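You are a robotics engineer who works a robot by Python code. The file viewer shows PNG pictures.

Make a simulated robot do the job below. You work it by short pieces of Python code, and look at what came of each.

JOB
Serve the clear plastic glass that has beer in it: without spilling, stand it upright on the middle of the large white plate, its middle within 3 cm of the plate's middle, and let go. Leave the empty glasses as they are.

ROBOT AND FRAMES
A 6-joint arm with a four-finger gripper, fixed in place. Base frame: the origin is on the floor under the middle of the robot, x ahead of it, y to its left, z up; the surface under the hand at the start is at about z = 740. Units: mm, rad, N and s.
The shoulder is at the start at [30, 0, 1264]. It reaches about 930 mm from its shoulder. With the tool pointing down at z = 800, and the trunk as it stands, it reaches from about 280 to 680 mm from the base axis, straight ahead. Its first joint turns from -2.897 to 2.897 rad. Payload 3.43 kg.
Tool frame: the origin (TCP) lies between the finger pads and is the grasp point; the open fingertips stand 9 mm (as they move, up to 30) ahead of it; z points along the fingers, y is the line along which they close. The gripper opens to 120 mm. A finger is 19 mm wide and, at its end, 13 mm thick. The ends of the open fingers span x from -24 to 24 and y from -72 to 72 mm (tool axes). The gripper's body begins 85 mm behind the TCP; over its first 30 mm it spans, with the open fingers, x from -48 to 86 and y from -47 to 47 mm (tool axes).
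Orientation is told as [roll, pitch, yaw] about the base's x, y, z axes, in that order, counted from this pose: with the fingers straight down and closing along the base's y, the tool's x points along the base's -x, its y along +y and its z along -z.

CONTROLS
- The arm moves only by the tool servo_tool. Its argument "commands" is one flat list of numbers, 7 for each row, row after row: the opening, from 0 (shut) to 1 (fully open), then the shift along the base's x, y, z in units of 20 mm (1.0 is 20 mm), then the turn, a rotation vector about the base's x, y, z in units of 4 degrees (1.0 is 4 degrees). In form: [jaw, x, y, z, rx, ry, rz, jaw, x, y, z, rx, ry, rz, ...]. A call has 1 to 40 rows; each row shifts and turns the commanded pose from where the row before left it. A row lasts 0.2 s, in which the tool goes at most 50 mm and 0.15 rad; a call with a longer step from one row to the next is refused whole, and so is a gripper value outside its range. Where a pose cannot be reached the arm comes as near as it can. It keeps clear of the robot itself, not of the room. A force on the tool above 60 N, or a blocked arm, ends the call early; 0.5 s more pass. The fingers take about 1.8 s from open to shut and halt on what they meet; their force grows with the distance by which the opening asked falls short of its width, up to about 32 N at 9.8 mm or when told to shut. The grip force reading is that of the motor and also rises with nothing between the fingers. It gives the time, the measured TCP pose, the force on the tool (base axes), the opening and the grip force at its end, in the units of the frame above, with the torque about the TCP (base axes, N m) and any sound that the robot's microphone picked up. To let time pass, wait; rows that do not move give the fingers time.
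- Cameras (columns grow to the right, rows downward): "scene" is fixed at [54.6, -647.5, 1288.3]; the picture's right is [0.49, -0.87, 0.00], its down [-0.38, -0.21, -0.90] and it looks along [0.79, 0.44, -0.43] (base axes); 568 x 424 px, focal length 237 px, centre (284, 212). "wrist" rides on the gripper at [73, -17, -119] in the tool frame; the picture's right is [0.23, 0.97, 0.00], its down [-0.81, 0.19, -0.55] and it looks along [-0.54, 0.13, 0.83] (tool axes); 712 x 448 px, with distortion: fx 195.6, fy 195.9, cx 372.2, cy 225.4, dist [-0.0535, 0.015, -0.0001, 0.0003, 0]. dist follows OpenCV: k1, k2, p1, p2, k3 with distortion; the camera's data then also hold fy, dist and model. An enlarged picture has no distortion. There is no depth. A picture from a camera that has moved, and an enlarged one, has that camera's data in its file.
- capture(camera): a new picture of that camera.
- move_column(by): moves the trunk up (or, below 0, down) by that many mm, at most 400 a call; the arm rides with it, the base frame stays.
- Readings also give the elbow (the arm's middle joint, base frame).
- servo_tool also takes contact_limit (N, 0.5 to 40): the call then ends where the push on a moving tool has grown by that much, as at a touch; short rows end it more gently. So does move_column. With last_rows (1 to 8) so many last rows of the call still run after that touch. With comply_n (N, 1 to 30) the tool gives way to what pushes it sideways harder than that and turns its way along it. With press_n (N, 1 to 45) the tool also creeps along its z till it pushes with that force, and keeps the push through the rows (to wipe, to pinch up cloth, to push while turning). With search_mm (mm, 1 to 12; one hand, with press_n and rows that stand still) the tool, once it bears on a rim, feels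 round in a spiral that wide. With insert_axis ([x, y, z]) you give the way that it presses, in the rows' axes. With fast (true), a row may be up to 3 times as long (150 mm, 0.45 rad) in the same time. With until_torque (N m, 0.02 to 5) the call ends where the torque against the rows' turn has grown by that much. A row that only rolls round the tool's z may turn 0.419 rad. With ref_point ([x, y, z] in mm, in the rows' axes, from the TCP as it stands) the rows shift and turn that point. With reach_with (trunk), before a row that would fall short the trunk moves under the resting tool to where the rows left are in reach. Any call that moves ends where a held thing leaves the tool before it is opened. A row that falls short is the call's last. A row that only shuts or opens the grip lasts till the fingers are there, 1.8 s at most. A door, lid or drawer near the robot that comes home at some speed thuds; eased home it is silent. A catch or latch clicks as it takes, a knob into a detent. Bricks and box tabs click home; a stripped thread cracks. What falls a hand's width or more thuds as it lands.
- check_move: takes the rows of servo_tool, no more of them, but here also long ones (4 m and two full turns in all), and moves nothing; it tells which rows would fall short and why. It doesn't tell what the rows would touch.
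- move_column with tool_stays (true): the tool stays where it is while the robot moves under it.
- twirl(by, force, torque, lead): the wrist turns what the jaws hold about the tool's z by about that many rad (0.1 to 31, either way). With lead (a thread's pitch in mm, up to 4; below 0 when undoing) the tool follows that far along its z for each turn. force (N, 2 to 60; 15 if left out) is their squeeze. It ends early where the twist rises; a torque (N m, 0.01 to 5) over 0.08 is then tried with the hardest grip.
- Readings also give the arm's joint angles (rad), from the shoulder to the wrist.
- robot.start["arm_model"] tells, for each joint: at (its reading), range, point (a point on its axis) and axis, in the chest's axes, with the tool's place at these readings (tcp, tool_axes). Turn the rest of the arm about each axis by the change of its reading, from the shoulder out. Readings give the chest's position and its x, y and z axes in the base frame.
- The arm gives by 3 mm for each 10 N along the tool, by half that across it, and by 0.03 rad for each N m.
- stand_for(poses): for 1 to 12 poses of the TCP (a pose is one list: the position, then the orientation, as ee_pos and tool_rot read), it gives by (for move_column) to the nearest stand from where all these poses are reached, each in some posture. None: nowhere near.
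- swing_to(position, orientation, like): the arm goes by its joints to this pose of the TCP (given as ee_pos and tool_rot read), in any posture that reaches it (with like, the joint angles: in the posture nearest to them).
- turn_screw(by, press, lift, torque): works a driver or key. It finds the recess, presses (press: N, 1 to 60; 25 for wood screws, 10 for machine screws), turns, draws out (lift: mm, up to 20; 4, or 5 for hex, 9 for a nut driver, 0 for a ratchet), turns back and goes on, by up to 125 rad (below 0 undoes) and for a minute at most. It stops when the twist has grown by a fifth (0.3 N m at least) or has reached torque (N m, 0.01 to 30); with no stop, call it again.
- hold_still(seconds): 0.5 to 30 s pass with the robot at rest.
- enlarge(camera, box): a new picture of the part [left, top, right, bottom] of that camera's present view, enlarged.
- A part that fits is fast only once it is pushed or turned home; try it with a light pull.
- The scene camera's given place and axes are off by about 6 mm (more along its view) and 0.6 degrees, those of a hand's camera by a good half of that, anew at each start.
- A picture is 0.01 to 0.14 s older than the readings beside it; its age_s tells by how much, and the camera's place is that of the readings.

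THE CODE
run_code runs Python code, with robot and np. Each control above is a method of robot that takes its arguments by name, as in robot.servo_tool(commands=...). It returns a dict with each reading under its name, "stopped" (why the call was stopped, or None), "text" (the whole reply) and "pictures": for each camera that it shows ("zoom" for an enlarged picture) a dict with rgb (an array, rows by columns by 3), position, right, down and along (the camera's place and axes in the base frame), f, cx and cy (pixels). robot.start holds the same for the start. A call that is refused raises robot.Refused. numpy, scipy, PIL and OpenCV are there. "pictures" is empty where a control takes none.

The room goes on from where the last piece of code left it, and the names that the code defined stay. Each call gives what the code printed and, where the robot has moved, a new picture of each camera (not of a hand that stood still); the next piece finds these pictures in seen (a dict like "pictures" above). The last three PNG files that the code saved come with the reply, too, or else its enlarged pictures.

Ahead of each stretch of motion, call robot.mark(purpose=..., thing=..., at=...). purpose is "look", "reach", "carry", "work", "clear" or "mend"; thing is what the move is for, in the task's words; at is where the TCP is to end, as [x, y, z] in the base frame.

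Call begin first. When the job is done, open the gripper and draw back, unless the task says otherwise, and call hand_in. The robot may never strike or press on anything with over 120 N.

Request:
begin()

```text
The code runs in /workdir/runs/start0.
time_s: 0.0
ee_pos: [519.8, -201.6, 1023.4]
tool_rot: [0.0, 0.0, 0.001]
contact_force: [0.6, 0.4, -1.1]
torque: [-0.02, -0.02, 0.01]
finger_gap: 119.7
finger_force: 0.0
joint angles: [0.391, 0.799, 0.0, 1.59, 0.0, 0.752, -0.391]
elbow: [289.4, -106.8, 1486.2]
trunk travel left (down, up): [-175.0, 265.0]
chest position: [-0.2, -0.0, 1264.5]
chest axes: [[1.0, 0.0004, 0.0], [-0.0004, 1.0, 0.0], [0.0, 0.0, 1.0]]
at 0 s; pictures: scene, wrist
```

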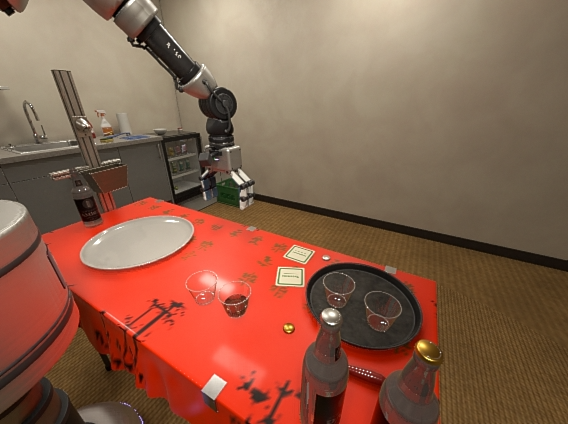

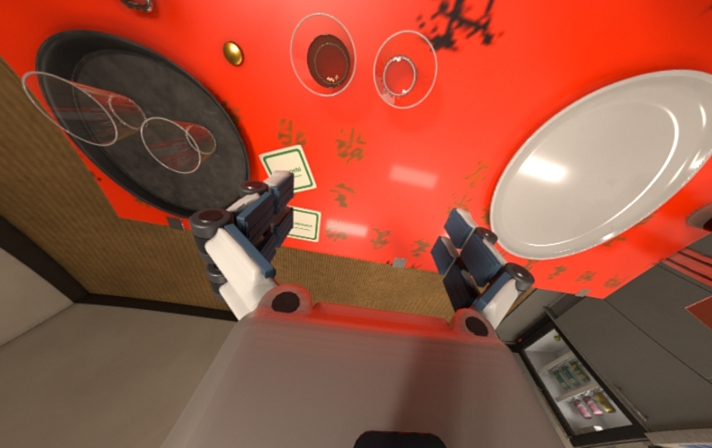

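```python
from PIL import Image
s=robot.start
print(s.keys())
for k,v in s['pictures'].items():
    print(k,{a:b for a,b in v.items() if a!='rgb'})
print(s['arm_model'])
z1=robot.enlarge(camera='scene',box=[175,255,270,326])
z2=robot.enlarge(camera='wrist',box=[280,5,450,115])
z3=robot.enlarge(camera='scene',box=[300,255,420,345])
for z in (z1,z2,z3):
    p=z['pictures']['zoom'];print(p['rgb'].shape,{a:b for a,b in p.items() if a!='rgb'})
```

```text
dict_keys(['stopped', 'text', 'time_s', 'ee_pos', 'tool_rot', 'contact_force', 'torque', 'finger_gap', 'finger_force', 'joint angles', 'elbow', 'trunk travel left (down, up)', 'chest position', 'chest axes', 'pictures', 'arm_model'])
scene {'position': array([  54.6, -647.5, 1288.3]), 'right': array([ 0.4875, -0.8731,  0.    ]), 'down': array([-0.3773, -0.2107, -0.9018]), 'along': array([ 0.7874,  0.4397, -0.4322]), 'f': 236.6, 'cx': 284.0, 'cy': 212.0, 'age_s': 0.097}
wrist {'position': array([ 446.2, -217.8, 1141.4]), 'right': array([-2.305e-01,  9.730e-01,  2.000e-04]), 'down': array([0.8109, 0.192 , 0.5527]), 'along': array([ 0.5378,  0.1275, -0.8334]), 'f': 195.6, 'cx': 372.2, 'cy': 225.4, 'fy': 195.9, 'dist': array([-0.0535,  0.015 , -0.0001,  0.0003,  0.    ]), 'model': 'radial', 'age_s': 0.105}
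{'at': [0.39026, 0.79901, 0.0, 1.58965, 0.0, 0.75294, -0.39078], 'range': [[-2.86234, 2.86234], [-1.46608, 2.05949], [0.0, 0.0], [0.03491, 2.56563], [-2.86234, 2.86234], [-2.00713, 2.00713], [-3.00197, 3.00197]], 'point': [[30.0, 0.0, -163.8], [30.0, 0.0, 0.0], [100.3, -28.9, 74.0], [288.2, -106.2, 220.1], [379.2, -143.7, 169.2], [519.6, -201.4, 7.2], [519.6, -201.4, -62.8]], 'axis': [[0.0, 0.0, -1.0], [0.3805, 0.9248, 0.0], [0.0, 0.0, 0.0], [0.3805, 0.9248, 0.0], [0.6324, -0.2602, -0.7297], [0.3804, 0.9248, -0.0001], [0.0, -0.0001, -1.0]], 'slides': [False, False, False, False, False, False, False], 'tcp': [519.6, -201.4, -240.8], 'tool_axes': [[-1.0, -0.0005, 0.0], [-0.0005, 1.0, -0.0001], [0.0, -0.0001, -1.0]]}
(424, 568, 3) {'position': array([  54.6, -647.5, 1288.3]), 'right': array([ 0.4875, -0.8731,  0.    ]), 'down': array([-0.3773, -0.2107, -0.9018]), 'along': array([ 0.7874,  0.4397, -0.4322]), 'f': 1412.8, 'cx': 651.3, 'cy': -256.8, 'age_s': 0.097}
(449, 712, 3) {'position': array([ 446.2, -217.8, 1141.4]), 'right': array([-2.305e-01,  9.730e-01,  2.000e-04]), 'down': array([0.8109, 0.192 , 0.5527]), 'along': array([ 0.5378,  0.1275, -0.8334]), 'f': 737.8, 'cx': 384.8, 'cy': 871.4, 'age_s': 0.105}
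(424, 568, 3) {'position': array([  54.6, -647.5, 1288.3]), 'right': array([ 0.4875, -0.8731,  0.    ]), 'down': array([-0.3773, -0.2107, -0.9018]), 'along': array([ 0.7874,  0.4397, -0.4322]), 'f': 1114.6, 'cx': -74.0, 'cy': -202.6, 'age_s': 0.097}
at 0 s; pictures: 002_zoom.png, 003_zoom.png, 004_zoom.png
```

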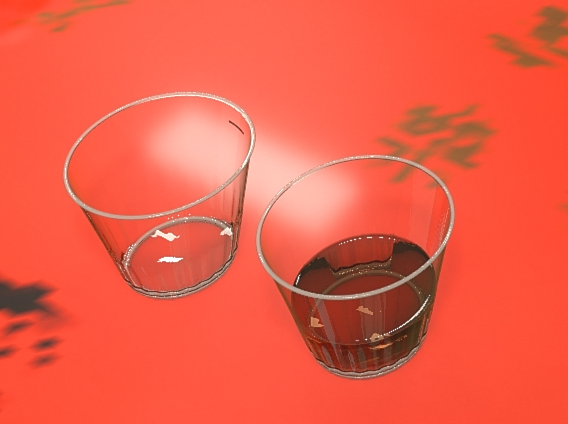

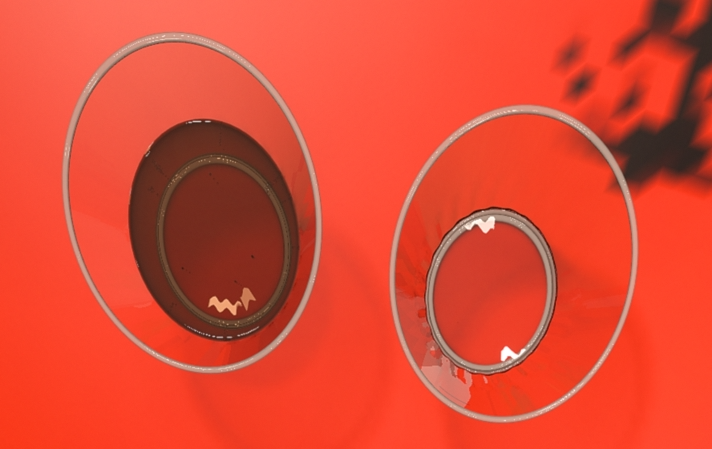

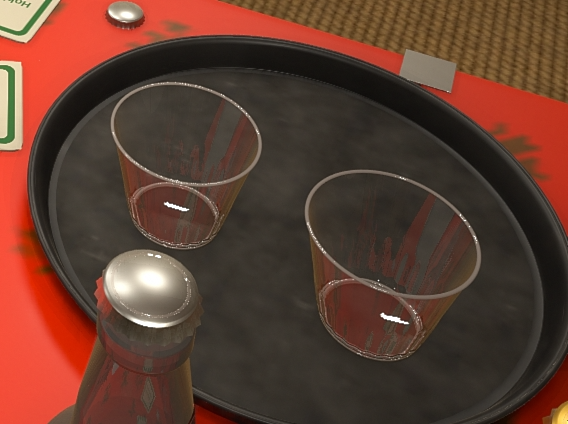

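```python
Z={'s_gl':z1['pictures']['zoom'],'w_gl':z2['pictures']['zoom'],'s_tray':z3['pictures']['zoom']}
Z['s_pl']=robot.enlarge(camera='scene',box=[68,195,208,290])['pictures']['zoom']
Z['w_pl']=robot.enlarge(camera='wrist',box=[470,50,712,280])['pictures']['zoom']
Z['w_tray']=robot.enlarge(camera='wrist',box=[10,40,240,200])['pictures']['zoom']
for k,p in Z.items(): print(k,p['rgb'].shape,{a:b for a,b in p.items() if a!='rgb'})
```

```text
s_gl (424, 568, 3) {'position': array([  54.6, -647.5, 1288.3]), 'right': array([ 0.4875, -0.8731,  0.    ]), 'down': array([-0.3773, -0.2107, -0.9018]), 'along': array([ 0.7874,  0.4397, -0.4322]), 'f': 1412.8, 'cx': 651.3, 'cy': -256.8, 'age_s': 0.097}
w_gl (449, 712, 3) {'position': array([ 446.2, -217.8, 1141.4]), 'right': array([-2.305e-01,  9.730e-01,  2.000e-04]), 'down': array([0.8109, 0.192 , 0.5527]), 'along': array([ 0.5378,  0.1275, -0.8334]), 'f': 737.8, 'cx': 384.8, 'cy': 871.4, 'age_s': 0.105}
s_tray (424, 568, 3) {'position': array([  54.6, -647.5, 1288.3]), 'right': array([ 0.4875, -0.8731,  0.    ]), 'down': array([-0.3773, -0.2107, -0.9018]), 'along': array([ 0.7874,  0.4397, -0.4322]), 'f': 1114.6, 'cx': -74.0, 'cy': -202.6, 'age_s': 0.097}
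s_pl (424, 568, 3) {'position': array([  54.6, -647.5, 1288.3]), 'right': array([ 0.4875, -0.8731,  0.    ]), 'down': array([-0.3773, -0.2107, -0.9018]), 'along': array([ 0.7874,  0.4397, -0.4322]), 'f': 959.8, 'cx': 876.3, 'cy': 88.3, 'age_s': 0.097}
w_pl (449, 712, 3) {'position': array([ 446.2, -217.8, 1141.4]), 'right': array([-2.305e-01,  9.730e-01,  2.000e-04]), 'down': array([0.8109, 0.192 , 0.5527]), 'along': array([ 0.5378,  0.1275, -0.8334]), 'f': 365.5, 'cx': -46.7, 'cy': 342.1, 'age_s': 0.105}
w_tray (449, 712, 3) {'position': array([ 446.2, -217.8, 1141.4]), 'right': array([-2.305e-01,  9.730e-01,  2.000e-04]), 'down': array([0.8109, 0.192 , 0.5527]), 'along': array([ 0.5378,  0.1275, -0.8334]), 'f': 520.4, 'cx': 1020.8, 'cy': 516.5, 'age_s': 0.105}
at 0 s; pictures: 005_zoom.png, 006_zoom.png, 007_zoom.png
```

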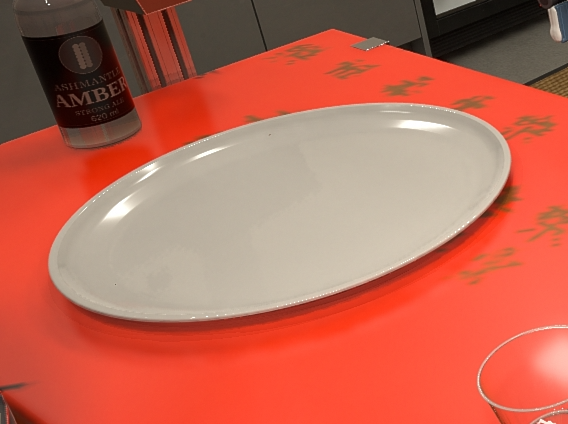

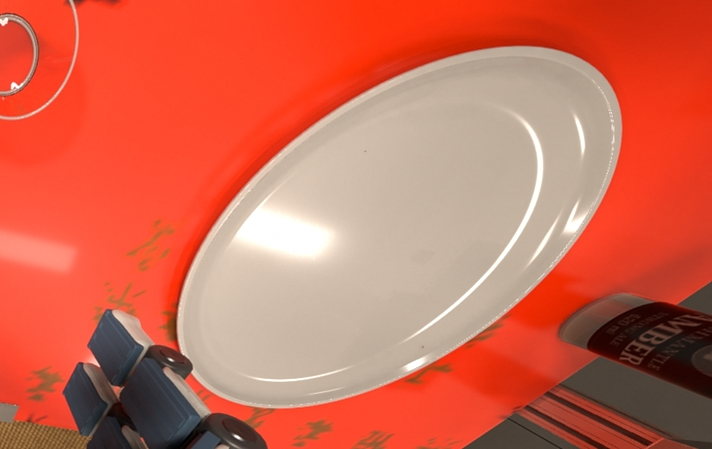

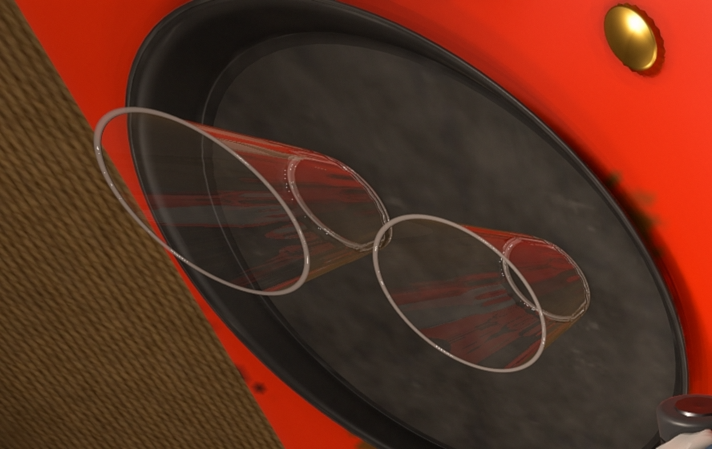

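```python
from scipy.optimize import least_squares
import cv2
def ray(p,u,v):
    d=p['along']+p['right']*(u-p['cx'])/p['f']+p['down']*(v-p['cy'])/p['f']
    return d/np.linalg.norm(d)
def onz(p,u,v,z):
    d=ray(p,u,v);return p['position']+d*(z-p['position'][2])/d[2]
def proj(p,X):
    X=np.atleast_2d(X)-p['position']
    M=np.linalg.inv(np.array([p['right'],p['down'],p['along']]).T)
    c=X@M.T
    return np.c_[p['cx']+p['f']*c[:,0]/c[:,2],p['cy']+p['f']*c[:,1]/c[:,2]]
def circ(p,pts,z):
    P=np.array([onz(p,u,v,z)[:2] for u,v in pts])
    r=least_squares(lambda q:np.linalg.norm(P-q[:2],axis=1)-q[2],[*P.mean(0),40])
    return r.x,np.abs(r.fun).max()
def both(obs,z0):
    def f(q):
        return np.concatenate([np.linalg.norm(np.array([onz(p,u,v,q[2])[:2] for u,v in pts])-q[:2],axis=1)-q[3] for p,pts in obs])
    c,_=circ(*obs[0],z0)
    r=least_squares(f,[c[0],c[1],z0,c[2]]);return r.x.round(1),np.abs(r.fun).max().round(1)
D={
'beer_rim':[(Z['s_gl'],[(258,240),(453,205),(373,156),(335,298),(300,178),(280,282),(420,272),(430,170)]),(Z['w_gl'],[(66,175),(319,230),(170,37),(220,371),(100,70),(270,92),(120,320),(290,325)])],
'emp_rim':[(Z['s_gl'],[(66,175),(254,132),(188,94),(130,217),(110,112),(220,188)]),(Z['w_gl'],[(392,285),(635,245),(528,108),(500,420),(440,160),(600,355)])],
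'beer_base':[(Z['s_gl'],[(355,378),(320,367),(395,368),(412,355)]),(Z['w_gl'],[(158,230),(291,255),(213,157),(235,325)])],
'emp_base':[(Z['s_gl'],[(165,298),(135,290),(210,283),(232,260),(195,217)]),(Z['w_gl'],[(427,300),(556,280),(495,209),(484,374)])],
'liq':[(Z['s_gl'],[(370,235),(294,285),(435,278),(320,252),(415,246)]),(Z['w_gl'],[(129,215),(299,240),(200,120),(228,340)])],
'plate':[(Z['s_pl'],[(49,265),(511,158),(400,103),(160,321),(250,121),(130,172),(330,293),(450,238),(470,114),(80,305)]),(Z['w_pl'],[(177,335),(622,125),(525,46),(290,407),(350,100),(240,188),(500,322),(590,218),(400,378),(590,64)])],
}
for k,o in D.items():
    print(k,both(o,780))
    for z in (740,760,780,800,820):
        print('   ',z,[ (circ(*a,z)[0].round(1),round(circ(*a,z)[1],1)) for a in o])
```

```text
beer_rim (array([ 416.1, -291.4,  809.9,   43.2]), np.float64(1.9))
    740 [(array([ 468.9, -239.3,   50.6]), np.float64(0.5)), (array([ 409.7, -307. ,   51.1]), np.float64(1.2))]
    760 [(array([ 453.8, -254.1,   48.7]), np.float64(0.5)), (array([ 411.5, -302.6,   48.6]), np.float64(1.1))]
    780 [(array([ 438.7, -269. ,   46.9]), np.float64(0.5)), (array([ 413.4, -298.1,   46. ]), np.float64(1.0))]
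    800 [(array([ 423.6, -283.9,   45. ]), np.float64(0.5)), (array([ 415.2, -293.7,   43.5]), np.float64(1.0))]
    820 [(array([ 408.5, -298.8,   43.2]), np.float64(0.5)), (array([ 417. , -289.2,   41. ]), np.float64(0.9))]
emp_rim (array([ 405.3, -180.2,  812.7,   42.5]), np.float64(3.1))
    740 [(array([ 457.6, -107.6,   50.2]), np.float64(1.4)), (array([ 398. , -173.3,   50.7]), np.float64(1.6))]
    760 [(array([ 442.9, -127.3,   48.4]), np.float64(1.3)), (array([ 400.4, -175.6,   48.2]), np.float64(1.5))]
    780 [(array([ 428.2, -147. ,   46.6]), np.float64(1.3)), (array([ 402.8, -177.8,   45.7]), np.float64(1.4))]
    800 [(array([ 413.5, -166.7,   44.7]), np.float64(1.2)), (array([ 405.2, -180. ,   43.1]), np.float64(1.3))]
    820 [(array([ 398.8, -186.3,   42.9]), np.float64(1.2)), (array([ 407.6, -182.2,   40.6]), np.float64(1.3))]
beer_base (array([ 414.6, -292.3,  743.6,   27.1]), np.float64(1.4))
    740 [(array([ 417.5, -288. ,   28.9]), np.float64(0.1)), (array([ 415.2, -293.7,   27.2]), np.float64(0.3))]
    760 [(array([ 404.3, -301.1,   27.8]), np.float64(0.1)), (array([ 416.7, -289.9,   25.9]), np.float64(0.3))]
    780 [(array([ 391.1, -314.2,   26.7]), np.float64(0.1)), (array([ 418.3, -286.1,   24.5]), np.float64(0.3))]
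    800 [(array([ 377.8, -327.3,   25.7]), np.float64(0.1)), (array([ 419.8, -282.4,   23.2]), np.float64(0.3))]
    820 [(array([ 364.6, -340.4,   24.6]), np.float64(0.1)), (array([ 421.3, -278.6,   21.8]), np.float64(0.3))]
emp_base (array([ 405. , -179.8,  744.4,   27.1]), np.float64(1.3))
    740 [(array([ 406.8, -175.1,   27.2]), np.float64(0.2)), (array([ 405.5, -180.3,   27.8]), np.float64(0.2))]
    760 [(array([ 393.9, -192.3,   26.2]), np.float64(0.2)), (array([ 407.5, -182.2,   26.4]), np.float64(0.2))]
    780 [(array([ 381.1, -209.5,   25.2]), np.float64(0.2)), (array([ 409.5, -184.1,   25.1]), np.float64(0.2))]
    800 [(array([ 368.2, -226.8,   24.2]), np.float64(0.2)), (array([ 411.6, -185.9,   23.7]), np.float64(0.2))]
    820 [(array([ 355.4, -244. ,   23.2]), np.float64(0.2)), (array([ 413.6, -187.8,   22.3]), np.float64(0.1))]
liq (array([ 415.6, -291.5,  771.2,   32.4]), np.float64(0.8))
    740 [(array([ 436.3, -270.3,   35.1]), np.float64(0.3)), (array([ 413.6, -298.1,   34.9]), np.float64(0.1))]
    760 [(array([ 422.3, -284. ,   33.9]), np.float64(0.3)), (array([ 415.2, -294.1,   33.2]), np.float64(0.1))]
    780 [(array([ 408.4, -297.8,   32.6]), np.float64(0.2)), (array([ 416.8, -290.1,   31.4]), np.float64(0.1))]
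    800 [(array([ 394.5, -311.5,   31.3]), np.float64(0.2)), (array([ 418.4, -286.1,   29.7]), np.float64(0.1))]
    820 [(array([ 380.6, -325.3,   30. ]), np.float64(0.2)), (array([ 420.1, -282.1,   28. ]), np.float64(0.1))]
plate (array([495.2, 252. , 779.1, 195.5]), np.float64(16.6))
    740 [(array([526.1, 329.7, 215.9]), np.float64(5.1)), (array([502.5, 295.3, 212.1]), np.float64(6.0))]
    760 [(array([508.9, 294. , 208. ]), np.float64(4.9)), (array([499.7, 269.7, 201.6]), np.float64(5.7))]
    780 [(array([491.7, 258.4, 200.1]), np.float64(4.7)), (array([496.9, 244.2, 191. ]), np.float64(5.4))]
    800 [(array([474.5, 222.8, 192.3]), np.float64(4.5)), (array([494.1, 218.6, 180.4]), np.float64(5.1))]
    820 [(array([457.3, 187.1, 184.4]), np.float64(4.4)), (array([491.3, 193. , 169.9]), np.float64(4.8))]
at 0 s; pictures: none, as the robot has not moved
```

```python
from scipy import ndimage as ndi
def plate_edge(p,seed):
    a=p['rgb'].astype(float)
    m=(a[...,2]>0.55*a[...,0])&(a[...,0]>90)
    m=ndi.binary_opening(m,iterations=2)
    l,_=ndi.label(m); m=ndi.binary_fill_holes(l==l[seed[1],seed[0]])
    c=max(cv2.findContours(m.astype(np.uint8),cv2.RETR_EXTERNAL,cv2.CHAIN_APPROX_NONE)[0],key=len)[:,0,:]
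    return c[::6]+0.5
es=plate_edge(Z['s_pl'],(280,210)); ew=plate_edge(Z['w_pl'],(400,220))
ew=np.array([q for q in ew if not (q[0]<215 and q[1]>335)])
for z in (750,760,770,780):
    for p,e in ((Z['s_pl'],es),(Z['w_pl'],ew)):
        P=np.array([onz(p,u,v,z)[:2] for u,v in e],np.float32)
        print(z,np.round(circ(p,e,z)[0],1),round(circ(p,e,z)[1],1),[np.round(x,1) for x in cv2.fitEllipse(P)])
print(both([(Z['s_pl'],es),(Z['w_pl'],ew)],770))
sc=s['pictures']['scene']
print('bottles base/caps', onz(sc,331,318,1000),onz(sc,331,318,960),onz(sc,429,350,1000), 'far bottle',onz(sc,93,223,740))
print('cap gold',onz(sc,289,328,744),onz(Z['w_tray'],632,38,744))
print('cap silver',onz(sc,326,258,744))
Z['s_gr']=robot.enlarge(camera='scene',box=[175,135,285,217])['pictures']['zoom']
Z['w_gr']=robot.enlarge(camera='wrist',box=[180,150,550,350])['pictures']['zoom']
```

```text
750 [516.2 308.6 211. ] 1.8 [array([516.1, 308.6]), array([420.3, 423.4]), np.float64(176.2)]
750 [501.  282.5 205.5] 1.3 [array([501.1, 282.5]), array([410.6, 411.5]), np.float64(76.7)]
760 [507.6 290.9 207.1] 1.8 [array([507.6, 290.9]), array([412.5, 415.6]), np.float64(176.2)]
760 [499.6 269.7 200.2] 1.2 [array([499.7, 269.7]), array([400.1, 401. ]), np.float64(76.7)]
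770 [499.  273.1 203.2] 1.8 [array([499. , 273.1]), array([404.7, 407.7]), np.float64(176.2)]
770 [498.2 256.9 195. ] 1.2 [array([498.3, 256.9]), array([389.6, 390.4]), np.float64(76.7)]
780 [490.4 255.4 199.3] 1.7 [array([490.4, 255.4]), array([396.9, 399.8]), np.float64(176.2)]
780 [496.8 244.2 189.7] 1.2 [array([496.9, 244.1]), array([379.1, 379.9]), np.float64(76.7)]
(array([495.3, 252.7, 778. , 195.2]), np.float64(13.3))
bottles base/caps [ 301.17864269 -588.24694067 1000.        ] [ 335.39003952 -580.02591267  960.        ] [ 315.19253243 -713.17377813 1000.        ] far bottle [489.78623502 664.75150623 740.        ]
cap gold [ 436.03734168 -449.56788595  744.        ] [ 435.65603222 -447.63218389  744.        ]
cap silver [ 771.86236528 -429.12077219  744.        ]
at 0 s; pictures: 008_zoom.png, 009_zoom.png
```

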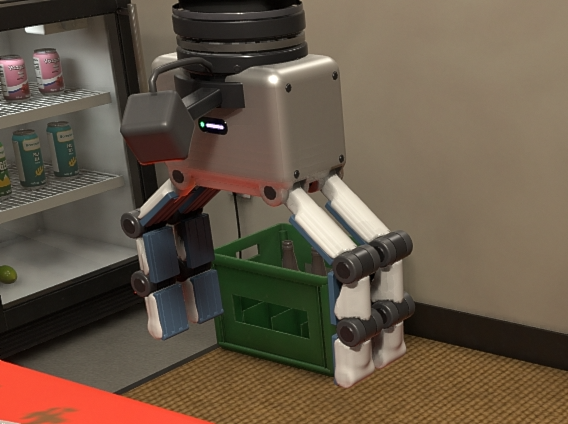

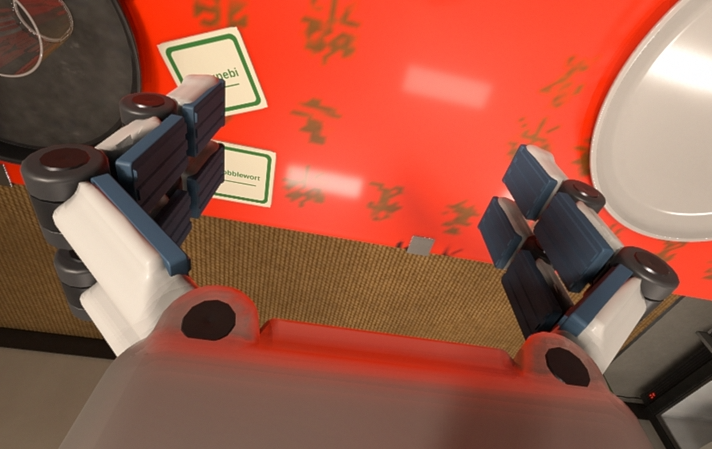

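```python
tcp=np.array(s['ee_pos'])
def ony(p,u,v,y):
    d=ray(p,u,v);return p['position']+d*(y-p['position'][1])/d[1]
for uv in [(526,145),(502,180),(538,220),(561,183),(563,192),(536,226),(578,290),(614,254),(497,197),(478,226)]:
    print(uv,(ony(Z['w_gr'],*uv,tcp[1]+60)-tcp).round(1))
for uv in [(223,80),(225,120),(197,155),(193,105),(185,116),(188,165),(135,212),(127,165)]:
    print(uv,(ony(Z['w_gr'],*uv,tcp[1]-60)-tcp).round(1))
print('left base joint',(onz(Z['w_gr'],208,319,tcp[2]+85)-tcp).round(1),'right',(onz(Z['w_gr'],568,367,tcp[2]+85)-tcp).round(1))
G=np.array([415.5,-292.0]); P=np.array([499,267.0])
for yaw in (-70,):
    r=robot.check_move(commands=[1,*((np.array([*G,860])-tcp)/20),0,0,yaw/4, 1,0,0,-3,0,0,0, 1,0,0,6,0,0,0, 1,*((P-G)/20),0,0,0,60/4, 1,0,0,-5.7,0,0,0, 1,0,0,7,0,0,0])
    print(r['text'])
```

```text
(526, 145) [-21.2  60.   -8.3]
(502, 180) [ -1.4  60.  -11.9]
(538, 220) [-7.1 60.  21.4]
(561, 183) [-23.1  60.   21. ]
(563, 192) [-21.6  60.   24.2]
(536, 226) [-5.  60.  22.2]
(578, 290) [-6.6 60.  51.1]
(614, 254) [-22.5  60.   52.3]
(497, 197) [ 5.9 60.  -9. ]
(478, 226) [ 25.6  60.  -11.6]
(223, 80) [-17.6 -60.  -14.9]
(225, 120) [  0.6 -60.  -17.8]
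(197, 155) [  0.6 -60.   10.8]
(193, 105) [-18.9 -60.   12.4]
(185, 116) [-17.8 -60.   18.4]
(188, 165) [  0.1 -60.   18. ]
(135, 212) [ -5.1 -60.   48.6]
(127, 165) [-19.3 -60.   48.7]
left base joint [-21.9 -28.9  85. ] right [-22.3  30.5  85. ]
every row is in reach
at 0 s; pictures: scene, wrist
```

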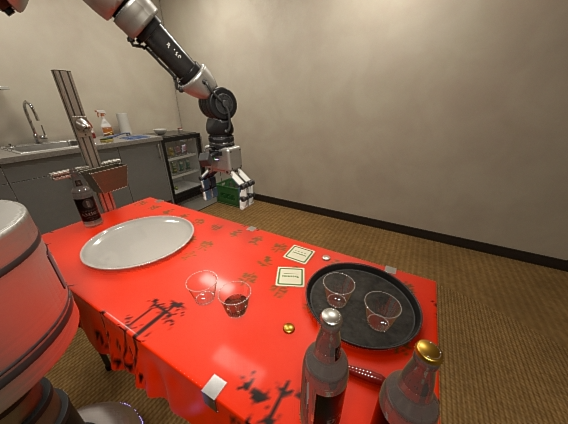

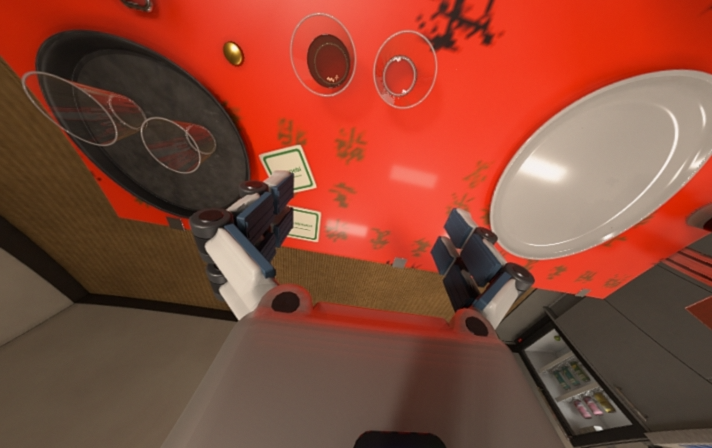

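```python
def ease(n):
    t=np.linspace(0,1,n+1); return 3*t**2-2*t**3
def rows(pts,yaws,jaw):
    pts=np.array(pts,float); d=np.diff(pts,axis=0)/20; dy=np.diff(yaws)/4
    jaw=np.broadcast_to(jaw,(len(d),))
    return [float(x) for j,a,b in zip(jaw,d,dy) for x in (j,*a,0,0,b)]
def show(r): print(r['text'])
tgt=np.array([*G,862.0]); e=ease(14)
exy=np.clip(1-(1-e)**1.4,0,1)
pts=np.c_[tcp[0]+(tgt[0]-tcp[0])*exy,tcp[1]+(tgt[1]-tcp[1])*exy,tcp[2]+(tgt[2]-tcp[2])*e]
robot.mark(purpose='reach',thing='the clear plastic glass that has beer in it',at=[G[0],G[1],814])
r=robot.servo_tool(commands=rows(pts,-70*e,1.0)); show(r)
cmd=tgt.copy()
```

```text
time_s: 3.2
ee_pos: [414.6, -290.4, 860.9]
tool_rot: [0.004, -0.001, -1.221]
contact_force: [-0.1, -0.8, 1.0]
torque: [0.01, 0.01, 0.04]
finger_gap: 119.7
finger_force: 0.0
joint angles: [0.651, 1.075, 0.0, 1.693, 0.007, 0.372, 0.564]
elbow: [293.6, -200.5, 1399.7]
joints allow a turn about the tool's z of: [2.443, -3.491]
trunk travel left (down, up): [-175.0, 265.0]
chest position: [-0.3, -0.0, 1264.5]
chest axes: [[1.0, 0.0, 0.0001], [0.0, 1.0, 0.0], [-0.0001, 0.0, 1.0]]
at 3 s; pictures: scene, wrist
```

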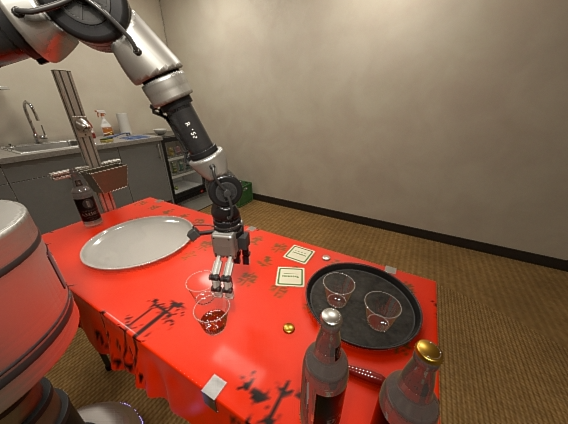

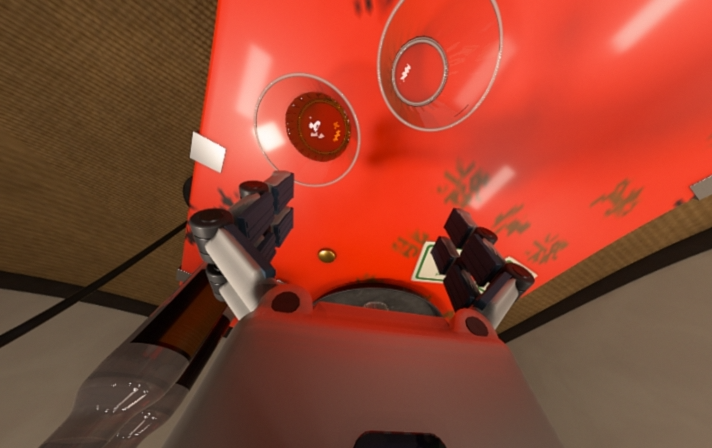

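```python
import time
Z['s2']=robot.enlarge(camera='scene',box=[160,258,270,340])['pictures']['zoom']
Z['w2']=robot.enlarge(camera='wrist',box=[235,60,445,195])['pictures']['zoom']
time.sleep(1.5)
Z['w2b']=robot.enlarge(camera='wrist',box=[235,60,445,195])['pictures']['zoom']
for k in ('s2','w2','w2b'): print(k,{a:b for a,b in Z[k].items() if a!='rgb'})
print(np.abs(Z['w2']['rgb'].astype(int)-Z['w2b']['rgb']).mean())
```

```text
s2 {'position': array([  54.6, -647.5, 1288.3]), 'right': array([ 0.4875, -0.8731,  0.    ]), 'down': array([-0.3773, -0.2107, -0.9018]), 'along': array([ 0.7874,  0.4397, -0.4322]), 'f': 1221.6, 'cx': 640.3, 'cy': -237.2, 'age_s': 0.092}
w2 {'position': array([ 374.2, -229.8,  979. ]), 'right': array([0.8351, 0.5501, 0.0019]), 'down': array([ 0.4572, -0.6958,  0.5539]), 'along': array([ 0.3061, -0.4618, -0.8326]), 'f': 616.6, 'cx': 463.4, 'cy': 544.9, 'age_s': 0.1}
w2b {'position': array([ 374.2, -229.8,  979. ]), 'right': array([0.8351, 0.5501, 0.0019]), 'down': array([ 0.4572, -0.6958,  0.5539]), 'along': array([ 0.3061, -0.4618, -0.8326]), 'f': 616.6, 'cx': 463.4, 'cy': 544.9, 'age_s': 0.1}
9.370988797410808
at 4 s; pictures: 014_zoom.png, 015_zoom.png, 016_zoom.png
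```

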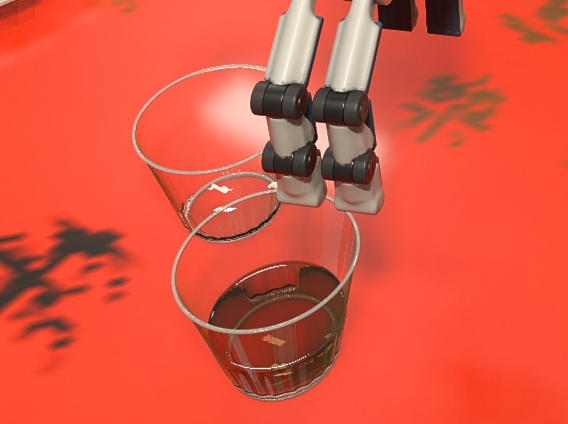

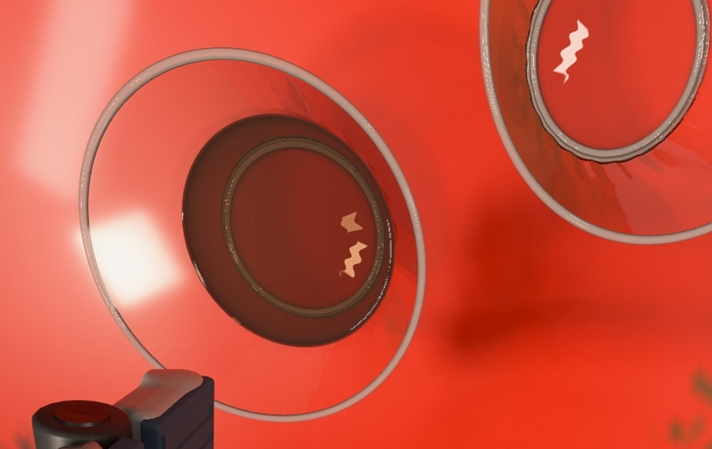

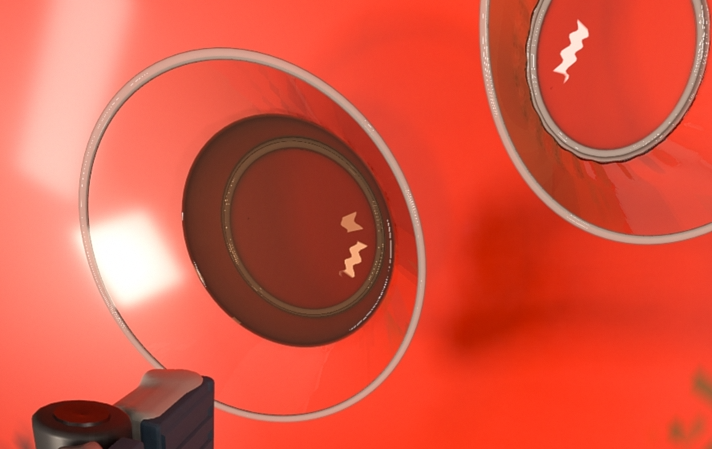

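```python
o=[(Z['s2'],[(174,283),(358,238),(235,332),(195,228),(235,200),(320,304),(195,320),(348,275)]),(Z['w2b'],[(84,210),(421,270),(220,53),(290,418),(120,100),(335,95),(115,315),(380,385),(395,170)])]
print(both(o,810))
for z in (805,810,815): print(z,[ (circ(*a,z)[0].round(1),round(circ(*a,z)[1],1)) for a in o])
print('base',circ(Z['w2b'],[(224,215),(287,139),(383,240),(315,316)],744))
print('liq',circ(Z['w2b'],[(183,215),(272,114),(394,240),(305,347)],771))
print('empty rim',circ(Z['w2b'],[(485,30),(497,125),(560,210),(655,240),(710,232)],810))
print('empty base',circ(Z['w2b'],[(527,55),(545,130),(605,162),(680,120),(709,30)],743))
```

```text
(array([ 345.3, -278.5,  814.2,   42. ]), np.float64(3.6))
805 [(array([ 350.2, -269.8,   44.6]), np.float64(0.8)), (array([ 345.2, -282.5,   42.8]), np.float64(0.8))]
810 [(array([ 347.1, -273.7,   44.2]), np.float64(0.8)), (array([ 346. , -280.9,   41.6]), np.float64(0.8))]
815 [(array([ 344. , -277.6,   43.7]), np.float64(0.8)), (array([ 346.9, -279.4,   40.4]), np.float64(0.8))]
base (array([ 344.60798745, -283.15976091,   27.01524956]), np.float64(0.14537991555144103))
liq (array([ 345.32628576, -281.33212407,   31.78586696]), np.float64(0.10226669226851826))
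empty rim (array([ 402.15787713, -187.53899399,   42.09252119]), np.float64(0.6060859493205228))
empty base (array([ 402.35268188, -187.81817236,   27.14205627]), np.float64(0.1929332010623881))
at 4 s; pictures: none, as the robot has not moved
```

```python
from scipy.spatial.transform import Rotation as Rot
def adj(p,e):
    M=np.array([p['right'],p['down'],p['along']]).T
    M2=M@Rot.from_rotvec(e[3:]).as_matrix()
    q=dict(p); q['position']=p['position']+M@e[:3]; q['right'],q['down'],q['along']=M2.T; return q
OBS=[('b0r',D['beer_rim']),('er',D['emp_rim']+[(Z['w2b'],[(485,30),(497,125),(560,210),(655,240),(710,232)])]),
('b0l',D['liq']),('b1r',o),('b1l',[(Z['w2b'],[(183,215),(272,114),(394,240),(305,347)])]),
('b0b',D['beer_base'][1:]),('b1b',[(Z['w2b'],[(224,215),(287,139),(383,240),(315,316)])]),
('eb',D['emp_base'][1:]+[(Z['w2b'],[(529,55),(547,129),(605,159),(678,119),(707,30)])]),
('pl',[(Z['s_pl'],es[::12]),(Z['w_pl'],ew[::12])])]
def unpack(q):
    return dict(es=q[:6],ew=q[6:12],b0=q[12:14],b1=q[14:16],e=q[16:18],pl=q[18:20],r=q[20:22],l=q[22:24],b=q[24:26],p=q[26:28])
def F(q):
    U=unpack(q); out=[]
    for k,ob in OBS:
        c=U['pl'] if k=='pl' else U[k[:-1]]; z,rad=U['p'] if k=='pl' else U[k[-1]]
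        for p,pts in ob:
            pp=adj(p,U['es'] if p['position'][2]>1280 else U['ew'])
            out+=list((np.linalg.norm(np.array([onz(pp,u,v,z)[:2] for u,v in pts])-c,axis=1)-rad)/0.8)
    pp=adj(Z['w_gr'],U['ew'])
    a=ony(pp,526,145,tcp[1]+60)-tcp; b=ony(pp,478,226,tcp[1]+60)-tcp; c=ony(pp,223,80,tcp[1]-60)-tcp; d=ony(pp,225,120,tcp[1]-60)-tcp
    out+=[(a[0]+b[0])/2/1.5,(a[2]+9)/2,(c[2]+9)/2,(c[0]+23)/1.5,(d[0]+5)/1.5]
    out+=list(U['es'][:3]/5)+list(U['es'][3:]/0.008)+list(U['ew'][:3]/3)+list(U['ew'][3:]/0.005)+[(U['b'][0]-743)/3]
    return np.array(out)
q0=np.r_[np.zeros(12),415,-292,345,-280,404,-182,499,267,810,42,771,32,743,27,765,200]
sol=least_squares(F,q0,x_scale='jac'); U=unpack(sol.x)
for k,v in U.items(): print(k,np.round(v,3))
print(np.abs(sol.fun).max(),np.sqrt(np.mean(sol.fun**2)))
```

```text
es [ 1.518e+00  8.756e+00  4.431e+00 -1.000e-03 -7.000e-03 -8.000e-03]
ew [-1.710e-01 -3.296e+00 -4.737e+00  1.000e-03  1.000e-03 -1.000e-03]
b0 [ 409.883 -294.763]
b1 [ 341.485 -278.528]
e [ 399.48  -181.854]
pl [493.412 276.863]
r [804.71   43.306]
l [765.083  32.887]
b [742.98  27.3 ]
p [755.712 203.356]
2.685282166906564 0.7038901956679032
at 4 s; pictures: none, as the robot has not moved
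```

```python
G=np.array([342.5,-279.0])
def go(a,b,ya,yb,n,jaw):
    e=ease(n); return rows(a+np.outer(e,b-a),ya+(yb-ya)*e,jaw)
tgt=np.array([*G,842.0])
robot.mark(purpose='reach',thing='the clear plastic glass that has beer in it',at=[G[0],G[1],811])
r=robot.servo_tool(commands=go(cmd,tgt,-70,-100,7,1.0)); show(r); cmd=tgt.copy()
Z['w3']=robot.enlarge(camera='wrist',box=[250,80,490,260])['pictures']['zoom']
Z['s3']=robot.enlarge(camera='scene',box=[150,240,280,340])['pictures']['zoom']
```

```text
time_s: 6.2
ee_pos: [342.7, -279.2, 840.3]
tool_rot: [-0.002, 0.0, -1.744]
contact_force: [0.4, 0.4, -0.9]
torque: [0.01, 0.02, -0.03]
finger_gap: 119.7
finger_force: 0.0
joint angles: [0.726, 1.061, 0.0, 1.906, -0.005, 0.173, 1.023]
elbow: [273.8, -216.1, 1405.3]
joints allow a turn about the tool's z of: [1.92, -4.014]
trunk travel left (down, up): [-175.0, 265.0]
chest position: [-0.1, -0.1, 1264.5]
chest axes: [[1.0, 0.0, -0.0001], [0.0, 1.0, 0.0001], [0.0001, -0.0001, 1.0]]
at 6 s; pictures: scene, wrist, 018_zoom.png, 019_zoom.png
```

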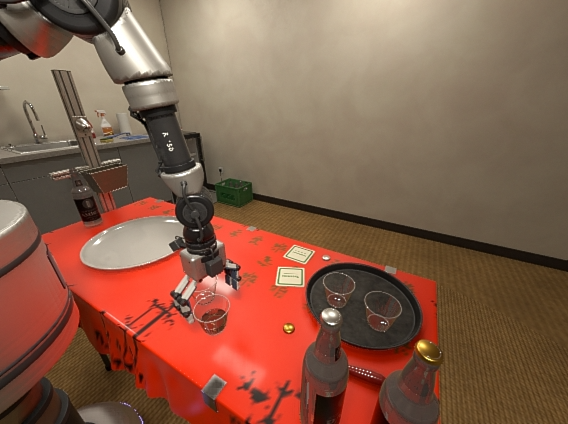

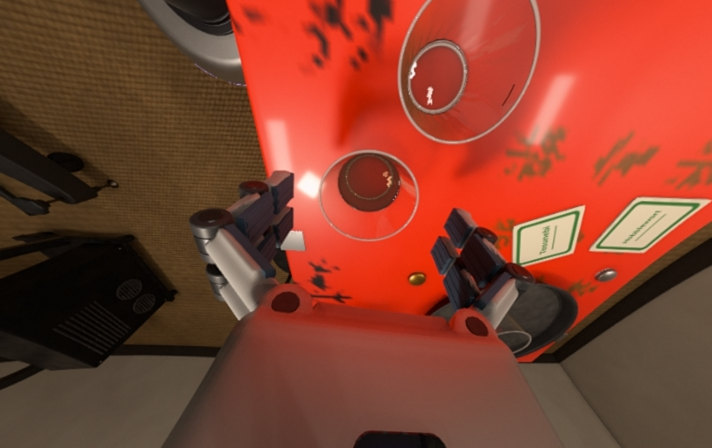

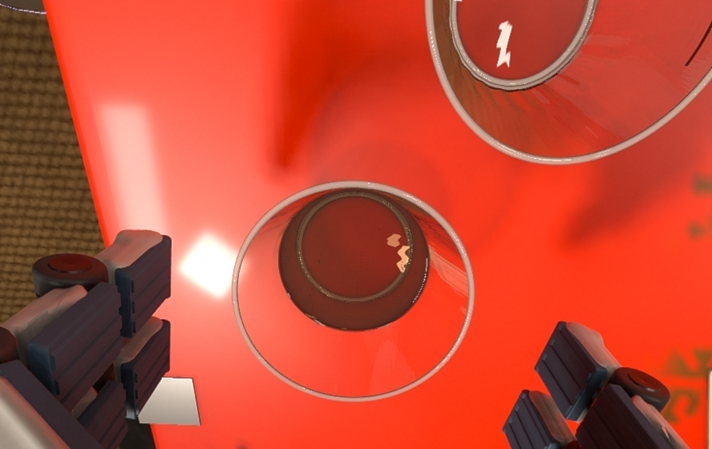

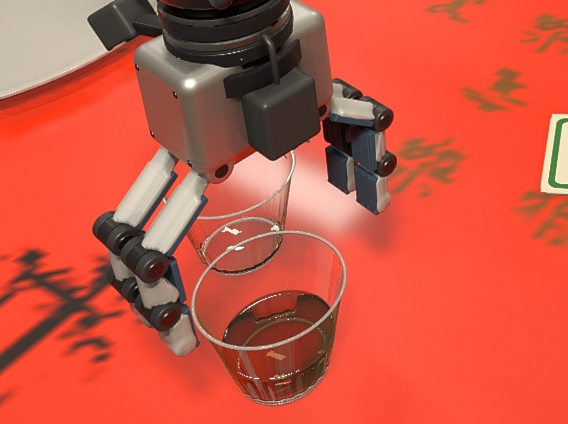

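```python
o3=[(Z['s3'],[(193,305),(346,272),(282,232),(250,348),(225,255),(315,328)]),(Z['w3'],[(235,290),(472,292),(352,185),(355,399),(270,214),(435,214),(270,368),(438,368)])]
OBS+= [('b1r',o3),('b1l',[(Z['w3'],[(279,262),(429,262),(354,330)])]),('b1b',[(Z['w3'],[(297,245),(415,245),(355,302),(355,192)])]),('er',[(Z['w3'],[(430,20),(455,105),(555,160),(640,137),(705,85)])])]
sol=least_squares(F,sol.x,x_scale='jac'); U=unpack(sol.x)
for k,v in U.items(): print(k,np.round(v,3))
print(np.abs(sol.fun).max(),np.sqrt(np.mean(sol.fun**2)))
print(circ(*o3[1],808),circ(adj(o3[1][0],U['ew']),o3[1][1],U['r'][0]))
```

```text
es [ 7.740e-01  9.195e+00  2.858e+00 -1.000e-03 -4.000e-03 -6.000e-03]
ew [ 1.260e-01 -2.779e+00 -4.593e+00  1.000e-03 -1.000e-03  1.000e-03]
b0 [ 410.205 -294.717]
b1 [ 341.69  -278.792]
e [ 400.216 -181.593]
pl [495.883 278.766]
r [803.526  43.493]
l [763.632  33.001]
b [742.346  27.495]
p [754.211 204.092]
2.872813235000624 0.7625930062832468
(array([ 342.06271407, -279.90165962,   41.70834811]), np.float64(0.2682216186870434)) (array([ 341.83858137, -278.24388513,   43.54709718]), np.float64(0.2896692931305651))
at 6 s; pictures: none, as the robot has not moved
```

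```python
tgt=np.array([342.0,-278.8,810.5])
robot.mark(purpose='reach',thing='the clear plastic glass that has beer in it',at=list(tgt))
c=go(cmd,tgt,0,0,5,np.linspace(0.98,0.86,5))+[83/120,0,0,0,0,0,0]*3
r=robot.servo_tool(commands=c); show(r); cmd=tgt.copy()
Z['w4']=robot.enlarge(camera='wrist',box=[250,120,490,300])['pictures']['zoom']
Z['s4']=robot.enlarge(camera='scene',box=[160,260,270,340])['pictures']['zoom']
```

```text
time_s: 8.4
ee_pos: [342.2, -280.4, 808.3]
tool_rot: [-0.003, 0.001, -1.746]
contact_force: [-0.2, 0.0, 0.8]
mean force: [-0.31, -0.33, 0.74]
torque: [-0.01, -0.01, -0.04]
finger_gap: 85.7
finger_force: 5.8
joint angles: [0.728, 1.148, 0.0, 1.854, -0.01, 0.141, 1.025]
elbow: [282.3, -223.3, 1372.3]
joints allow a turn about the tool's z of: [1.92, -4.014]
trunk travel left (down, up): [-175.0, 265.0]
chest position: [-0.2, -0.0, 1264.5]
chest axes: [[1.0, 0.0, 0.0], [0.0, 1.0, 0.0], [0.0, 0.0, 1.0]]
at 8 s; pictures: scene, wrist, 022_zoom.png, 023_zoom.png
```

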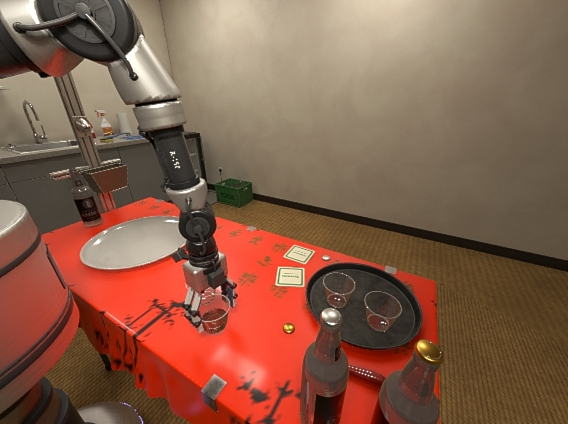

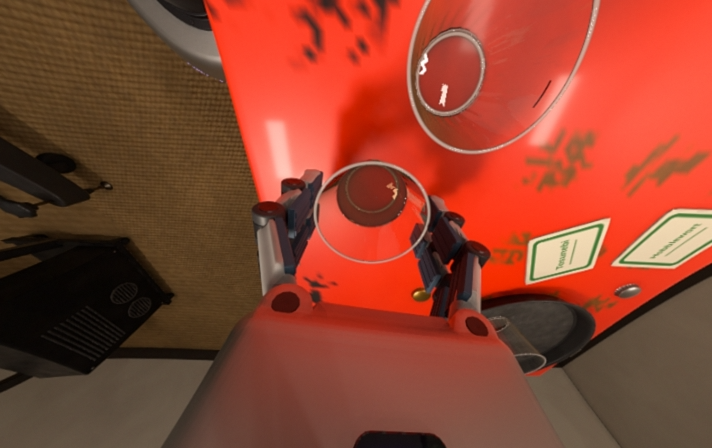

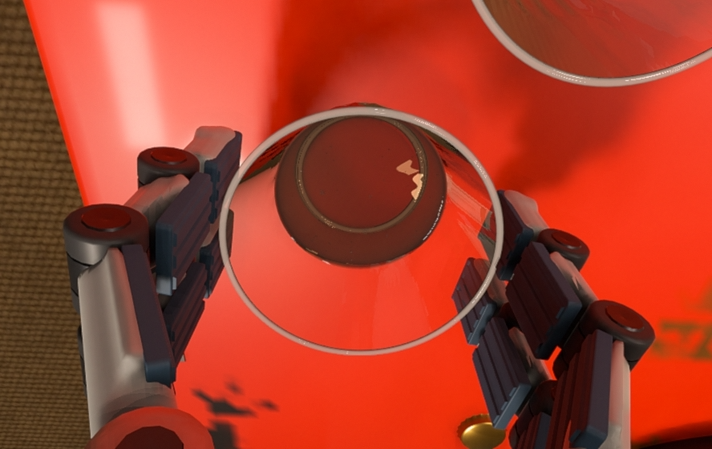

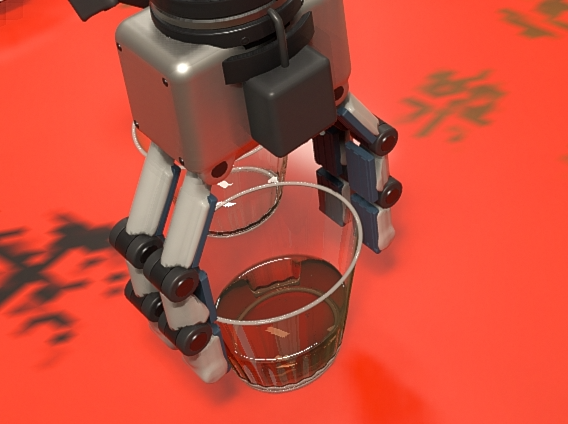

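```python
rim4=[(222,235),(500,238),(360,110),(358,352),(265,138),(458,140),(262,315),(460,316)]
print('rim before lift',circ(adj(Z['w4'],U['ew']),rim4,U['r'][0]))
J=79.7/120
tgt=cmd+[0,0,100]
robot.mark(purpose='carry',thing='the clear plastic glass that has beer in it',at=[496,275,820])
r=robot.servo_tool(commands=[J,0,0,0,0,0,0]+go(cmd,tgt,0,0,9,J)); show(r); cmd=tgt.copy()
Z['w5']=robot.enlarge(camera='wrist',box=[250,120,490,300])['pictures']['zoom']
Z['s5']=robot.enlarge(camera='scene',box=[140,225,280,330])['pictures']['zoom']
```

```text
rim before lift (array([ 342.6637135 , -277.47997612,   43.13803079]), np.float64(0.5907225477946483))
time_s: 10.9
ee_pos: [341.0, -277.9, 909.3]
tool_rot: [-0.003, 0.001, -1.746]
contact_force: [0.0, 0.3, -1.2]
torque: [-0.02, -0.03, -0.02]
finger_gap: 84.2
finger_force: 11.2
joint angles: [0.728, 0.874, 0.0, 1.995, -0.005, 0.274, 1.021]
elbow: [252.2, -196.6, 1462.2]
joints allow a turn about the tool's z of: [1.92, -4.014]
trunk travel left (down, up): [-175.0, 265.0]
chest position: [-0.2, -0.0, 1264.5]
chest axes: [[1.0, 0.0, 0.0], [0.0, 1.0, 0.0], [0.0, 0.0, 1.0]]
at 11 s; pictures: scene, wrist, 026_zoom.png, 027_zoom.png
```

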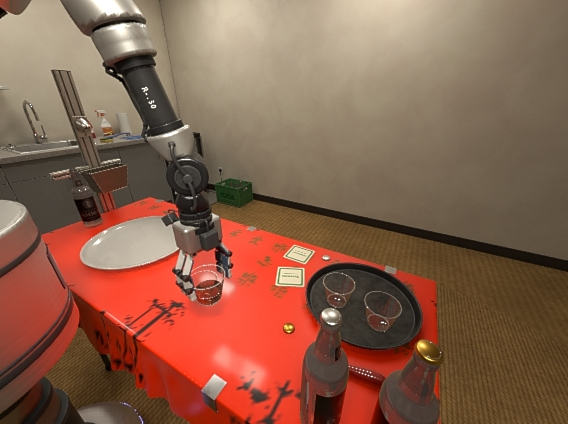

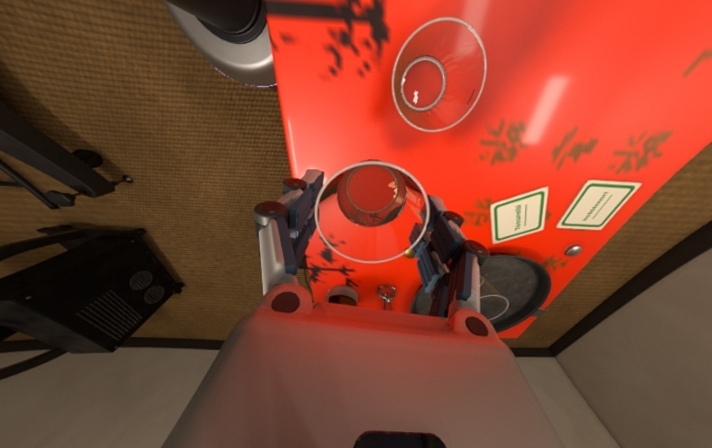

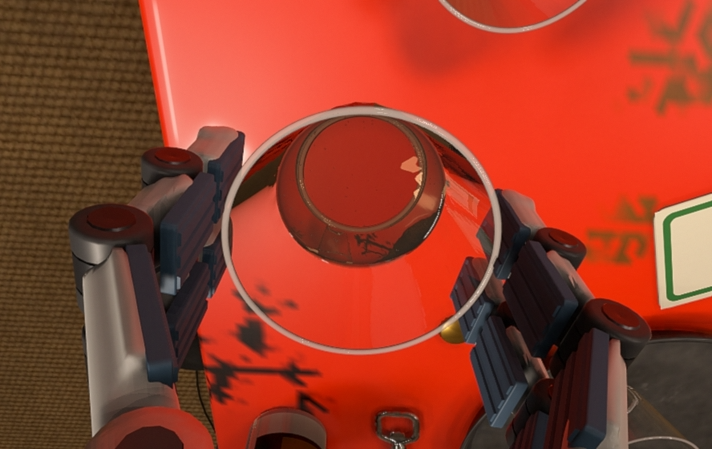

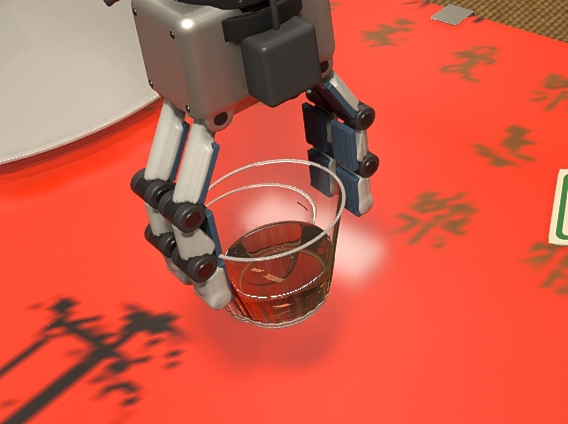

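```python
P=np.array([496.0,275.0])
n=22; e=ease(n)
w=np.clip((np.linspace(0,1,n+1)-0.5)/0.5,0,1); w=3*w**2-2*w**3
tgt=np.array([*P,843.0])
pts=np.c_[cmd[0]+(P[0]-cmd[0])*(1-(1-e)**1.5),cmd[1]+(P[1]-cmd[1])*e,cmd[2]+(tgt[2]-cmd[2])*w]
c=rows(pts,-100+60*e,J)
chk=robot.check_move(commands=c)['text']; print(chk)
if 'every row is in reach' in chk:
    robot.mark(purpose='carry',thing='the clear plastic glass that has beer in it',at=[496,275,815])
    r=robot.servo_tool(commands=c); show(r); cmd=tgt.copy()
    Z['s6']=robot.enlarge(camera='scene',box=[68,185,208,290])['pictures']['zoom']
```

```text
every row is in reach
time_s: 15.7
ee_pos: [495.8, 274.7, 842.4]
tool_rot: [-0.001, -0.003, -0.7]
contact_force: [1.4, -0.8, -0.6]
torque: [0.0, 0.01, 0.02]
finger_gap: 84.2
finger_force: 11.1
joint angles: [-0.534, 1.211, 0.0, 1.403, -0.002, 0.527, 1.236]
elbow: [325.1, 176.0, 1354.9]
joints allow a turn about the tool's z of: [1.745, -4.189]
trunk travel left (down, up): [-175.0, 265.0]
chest position: [-0.1, -0.1, 1264.5]
chest axes: [[1.0, 0.0, -0.0001], [0.0, 1.0, 0.0001], [0.0001, -0.0001, 1.0]]
at 16 s; pictures: scene, wrist, 031_zoom.png
```

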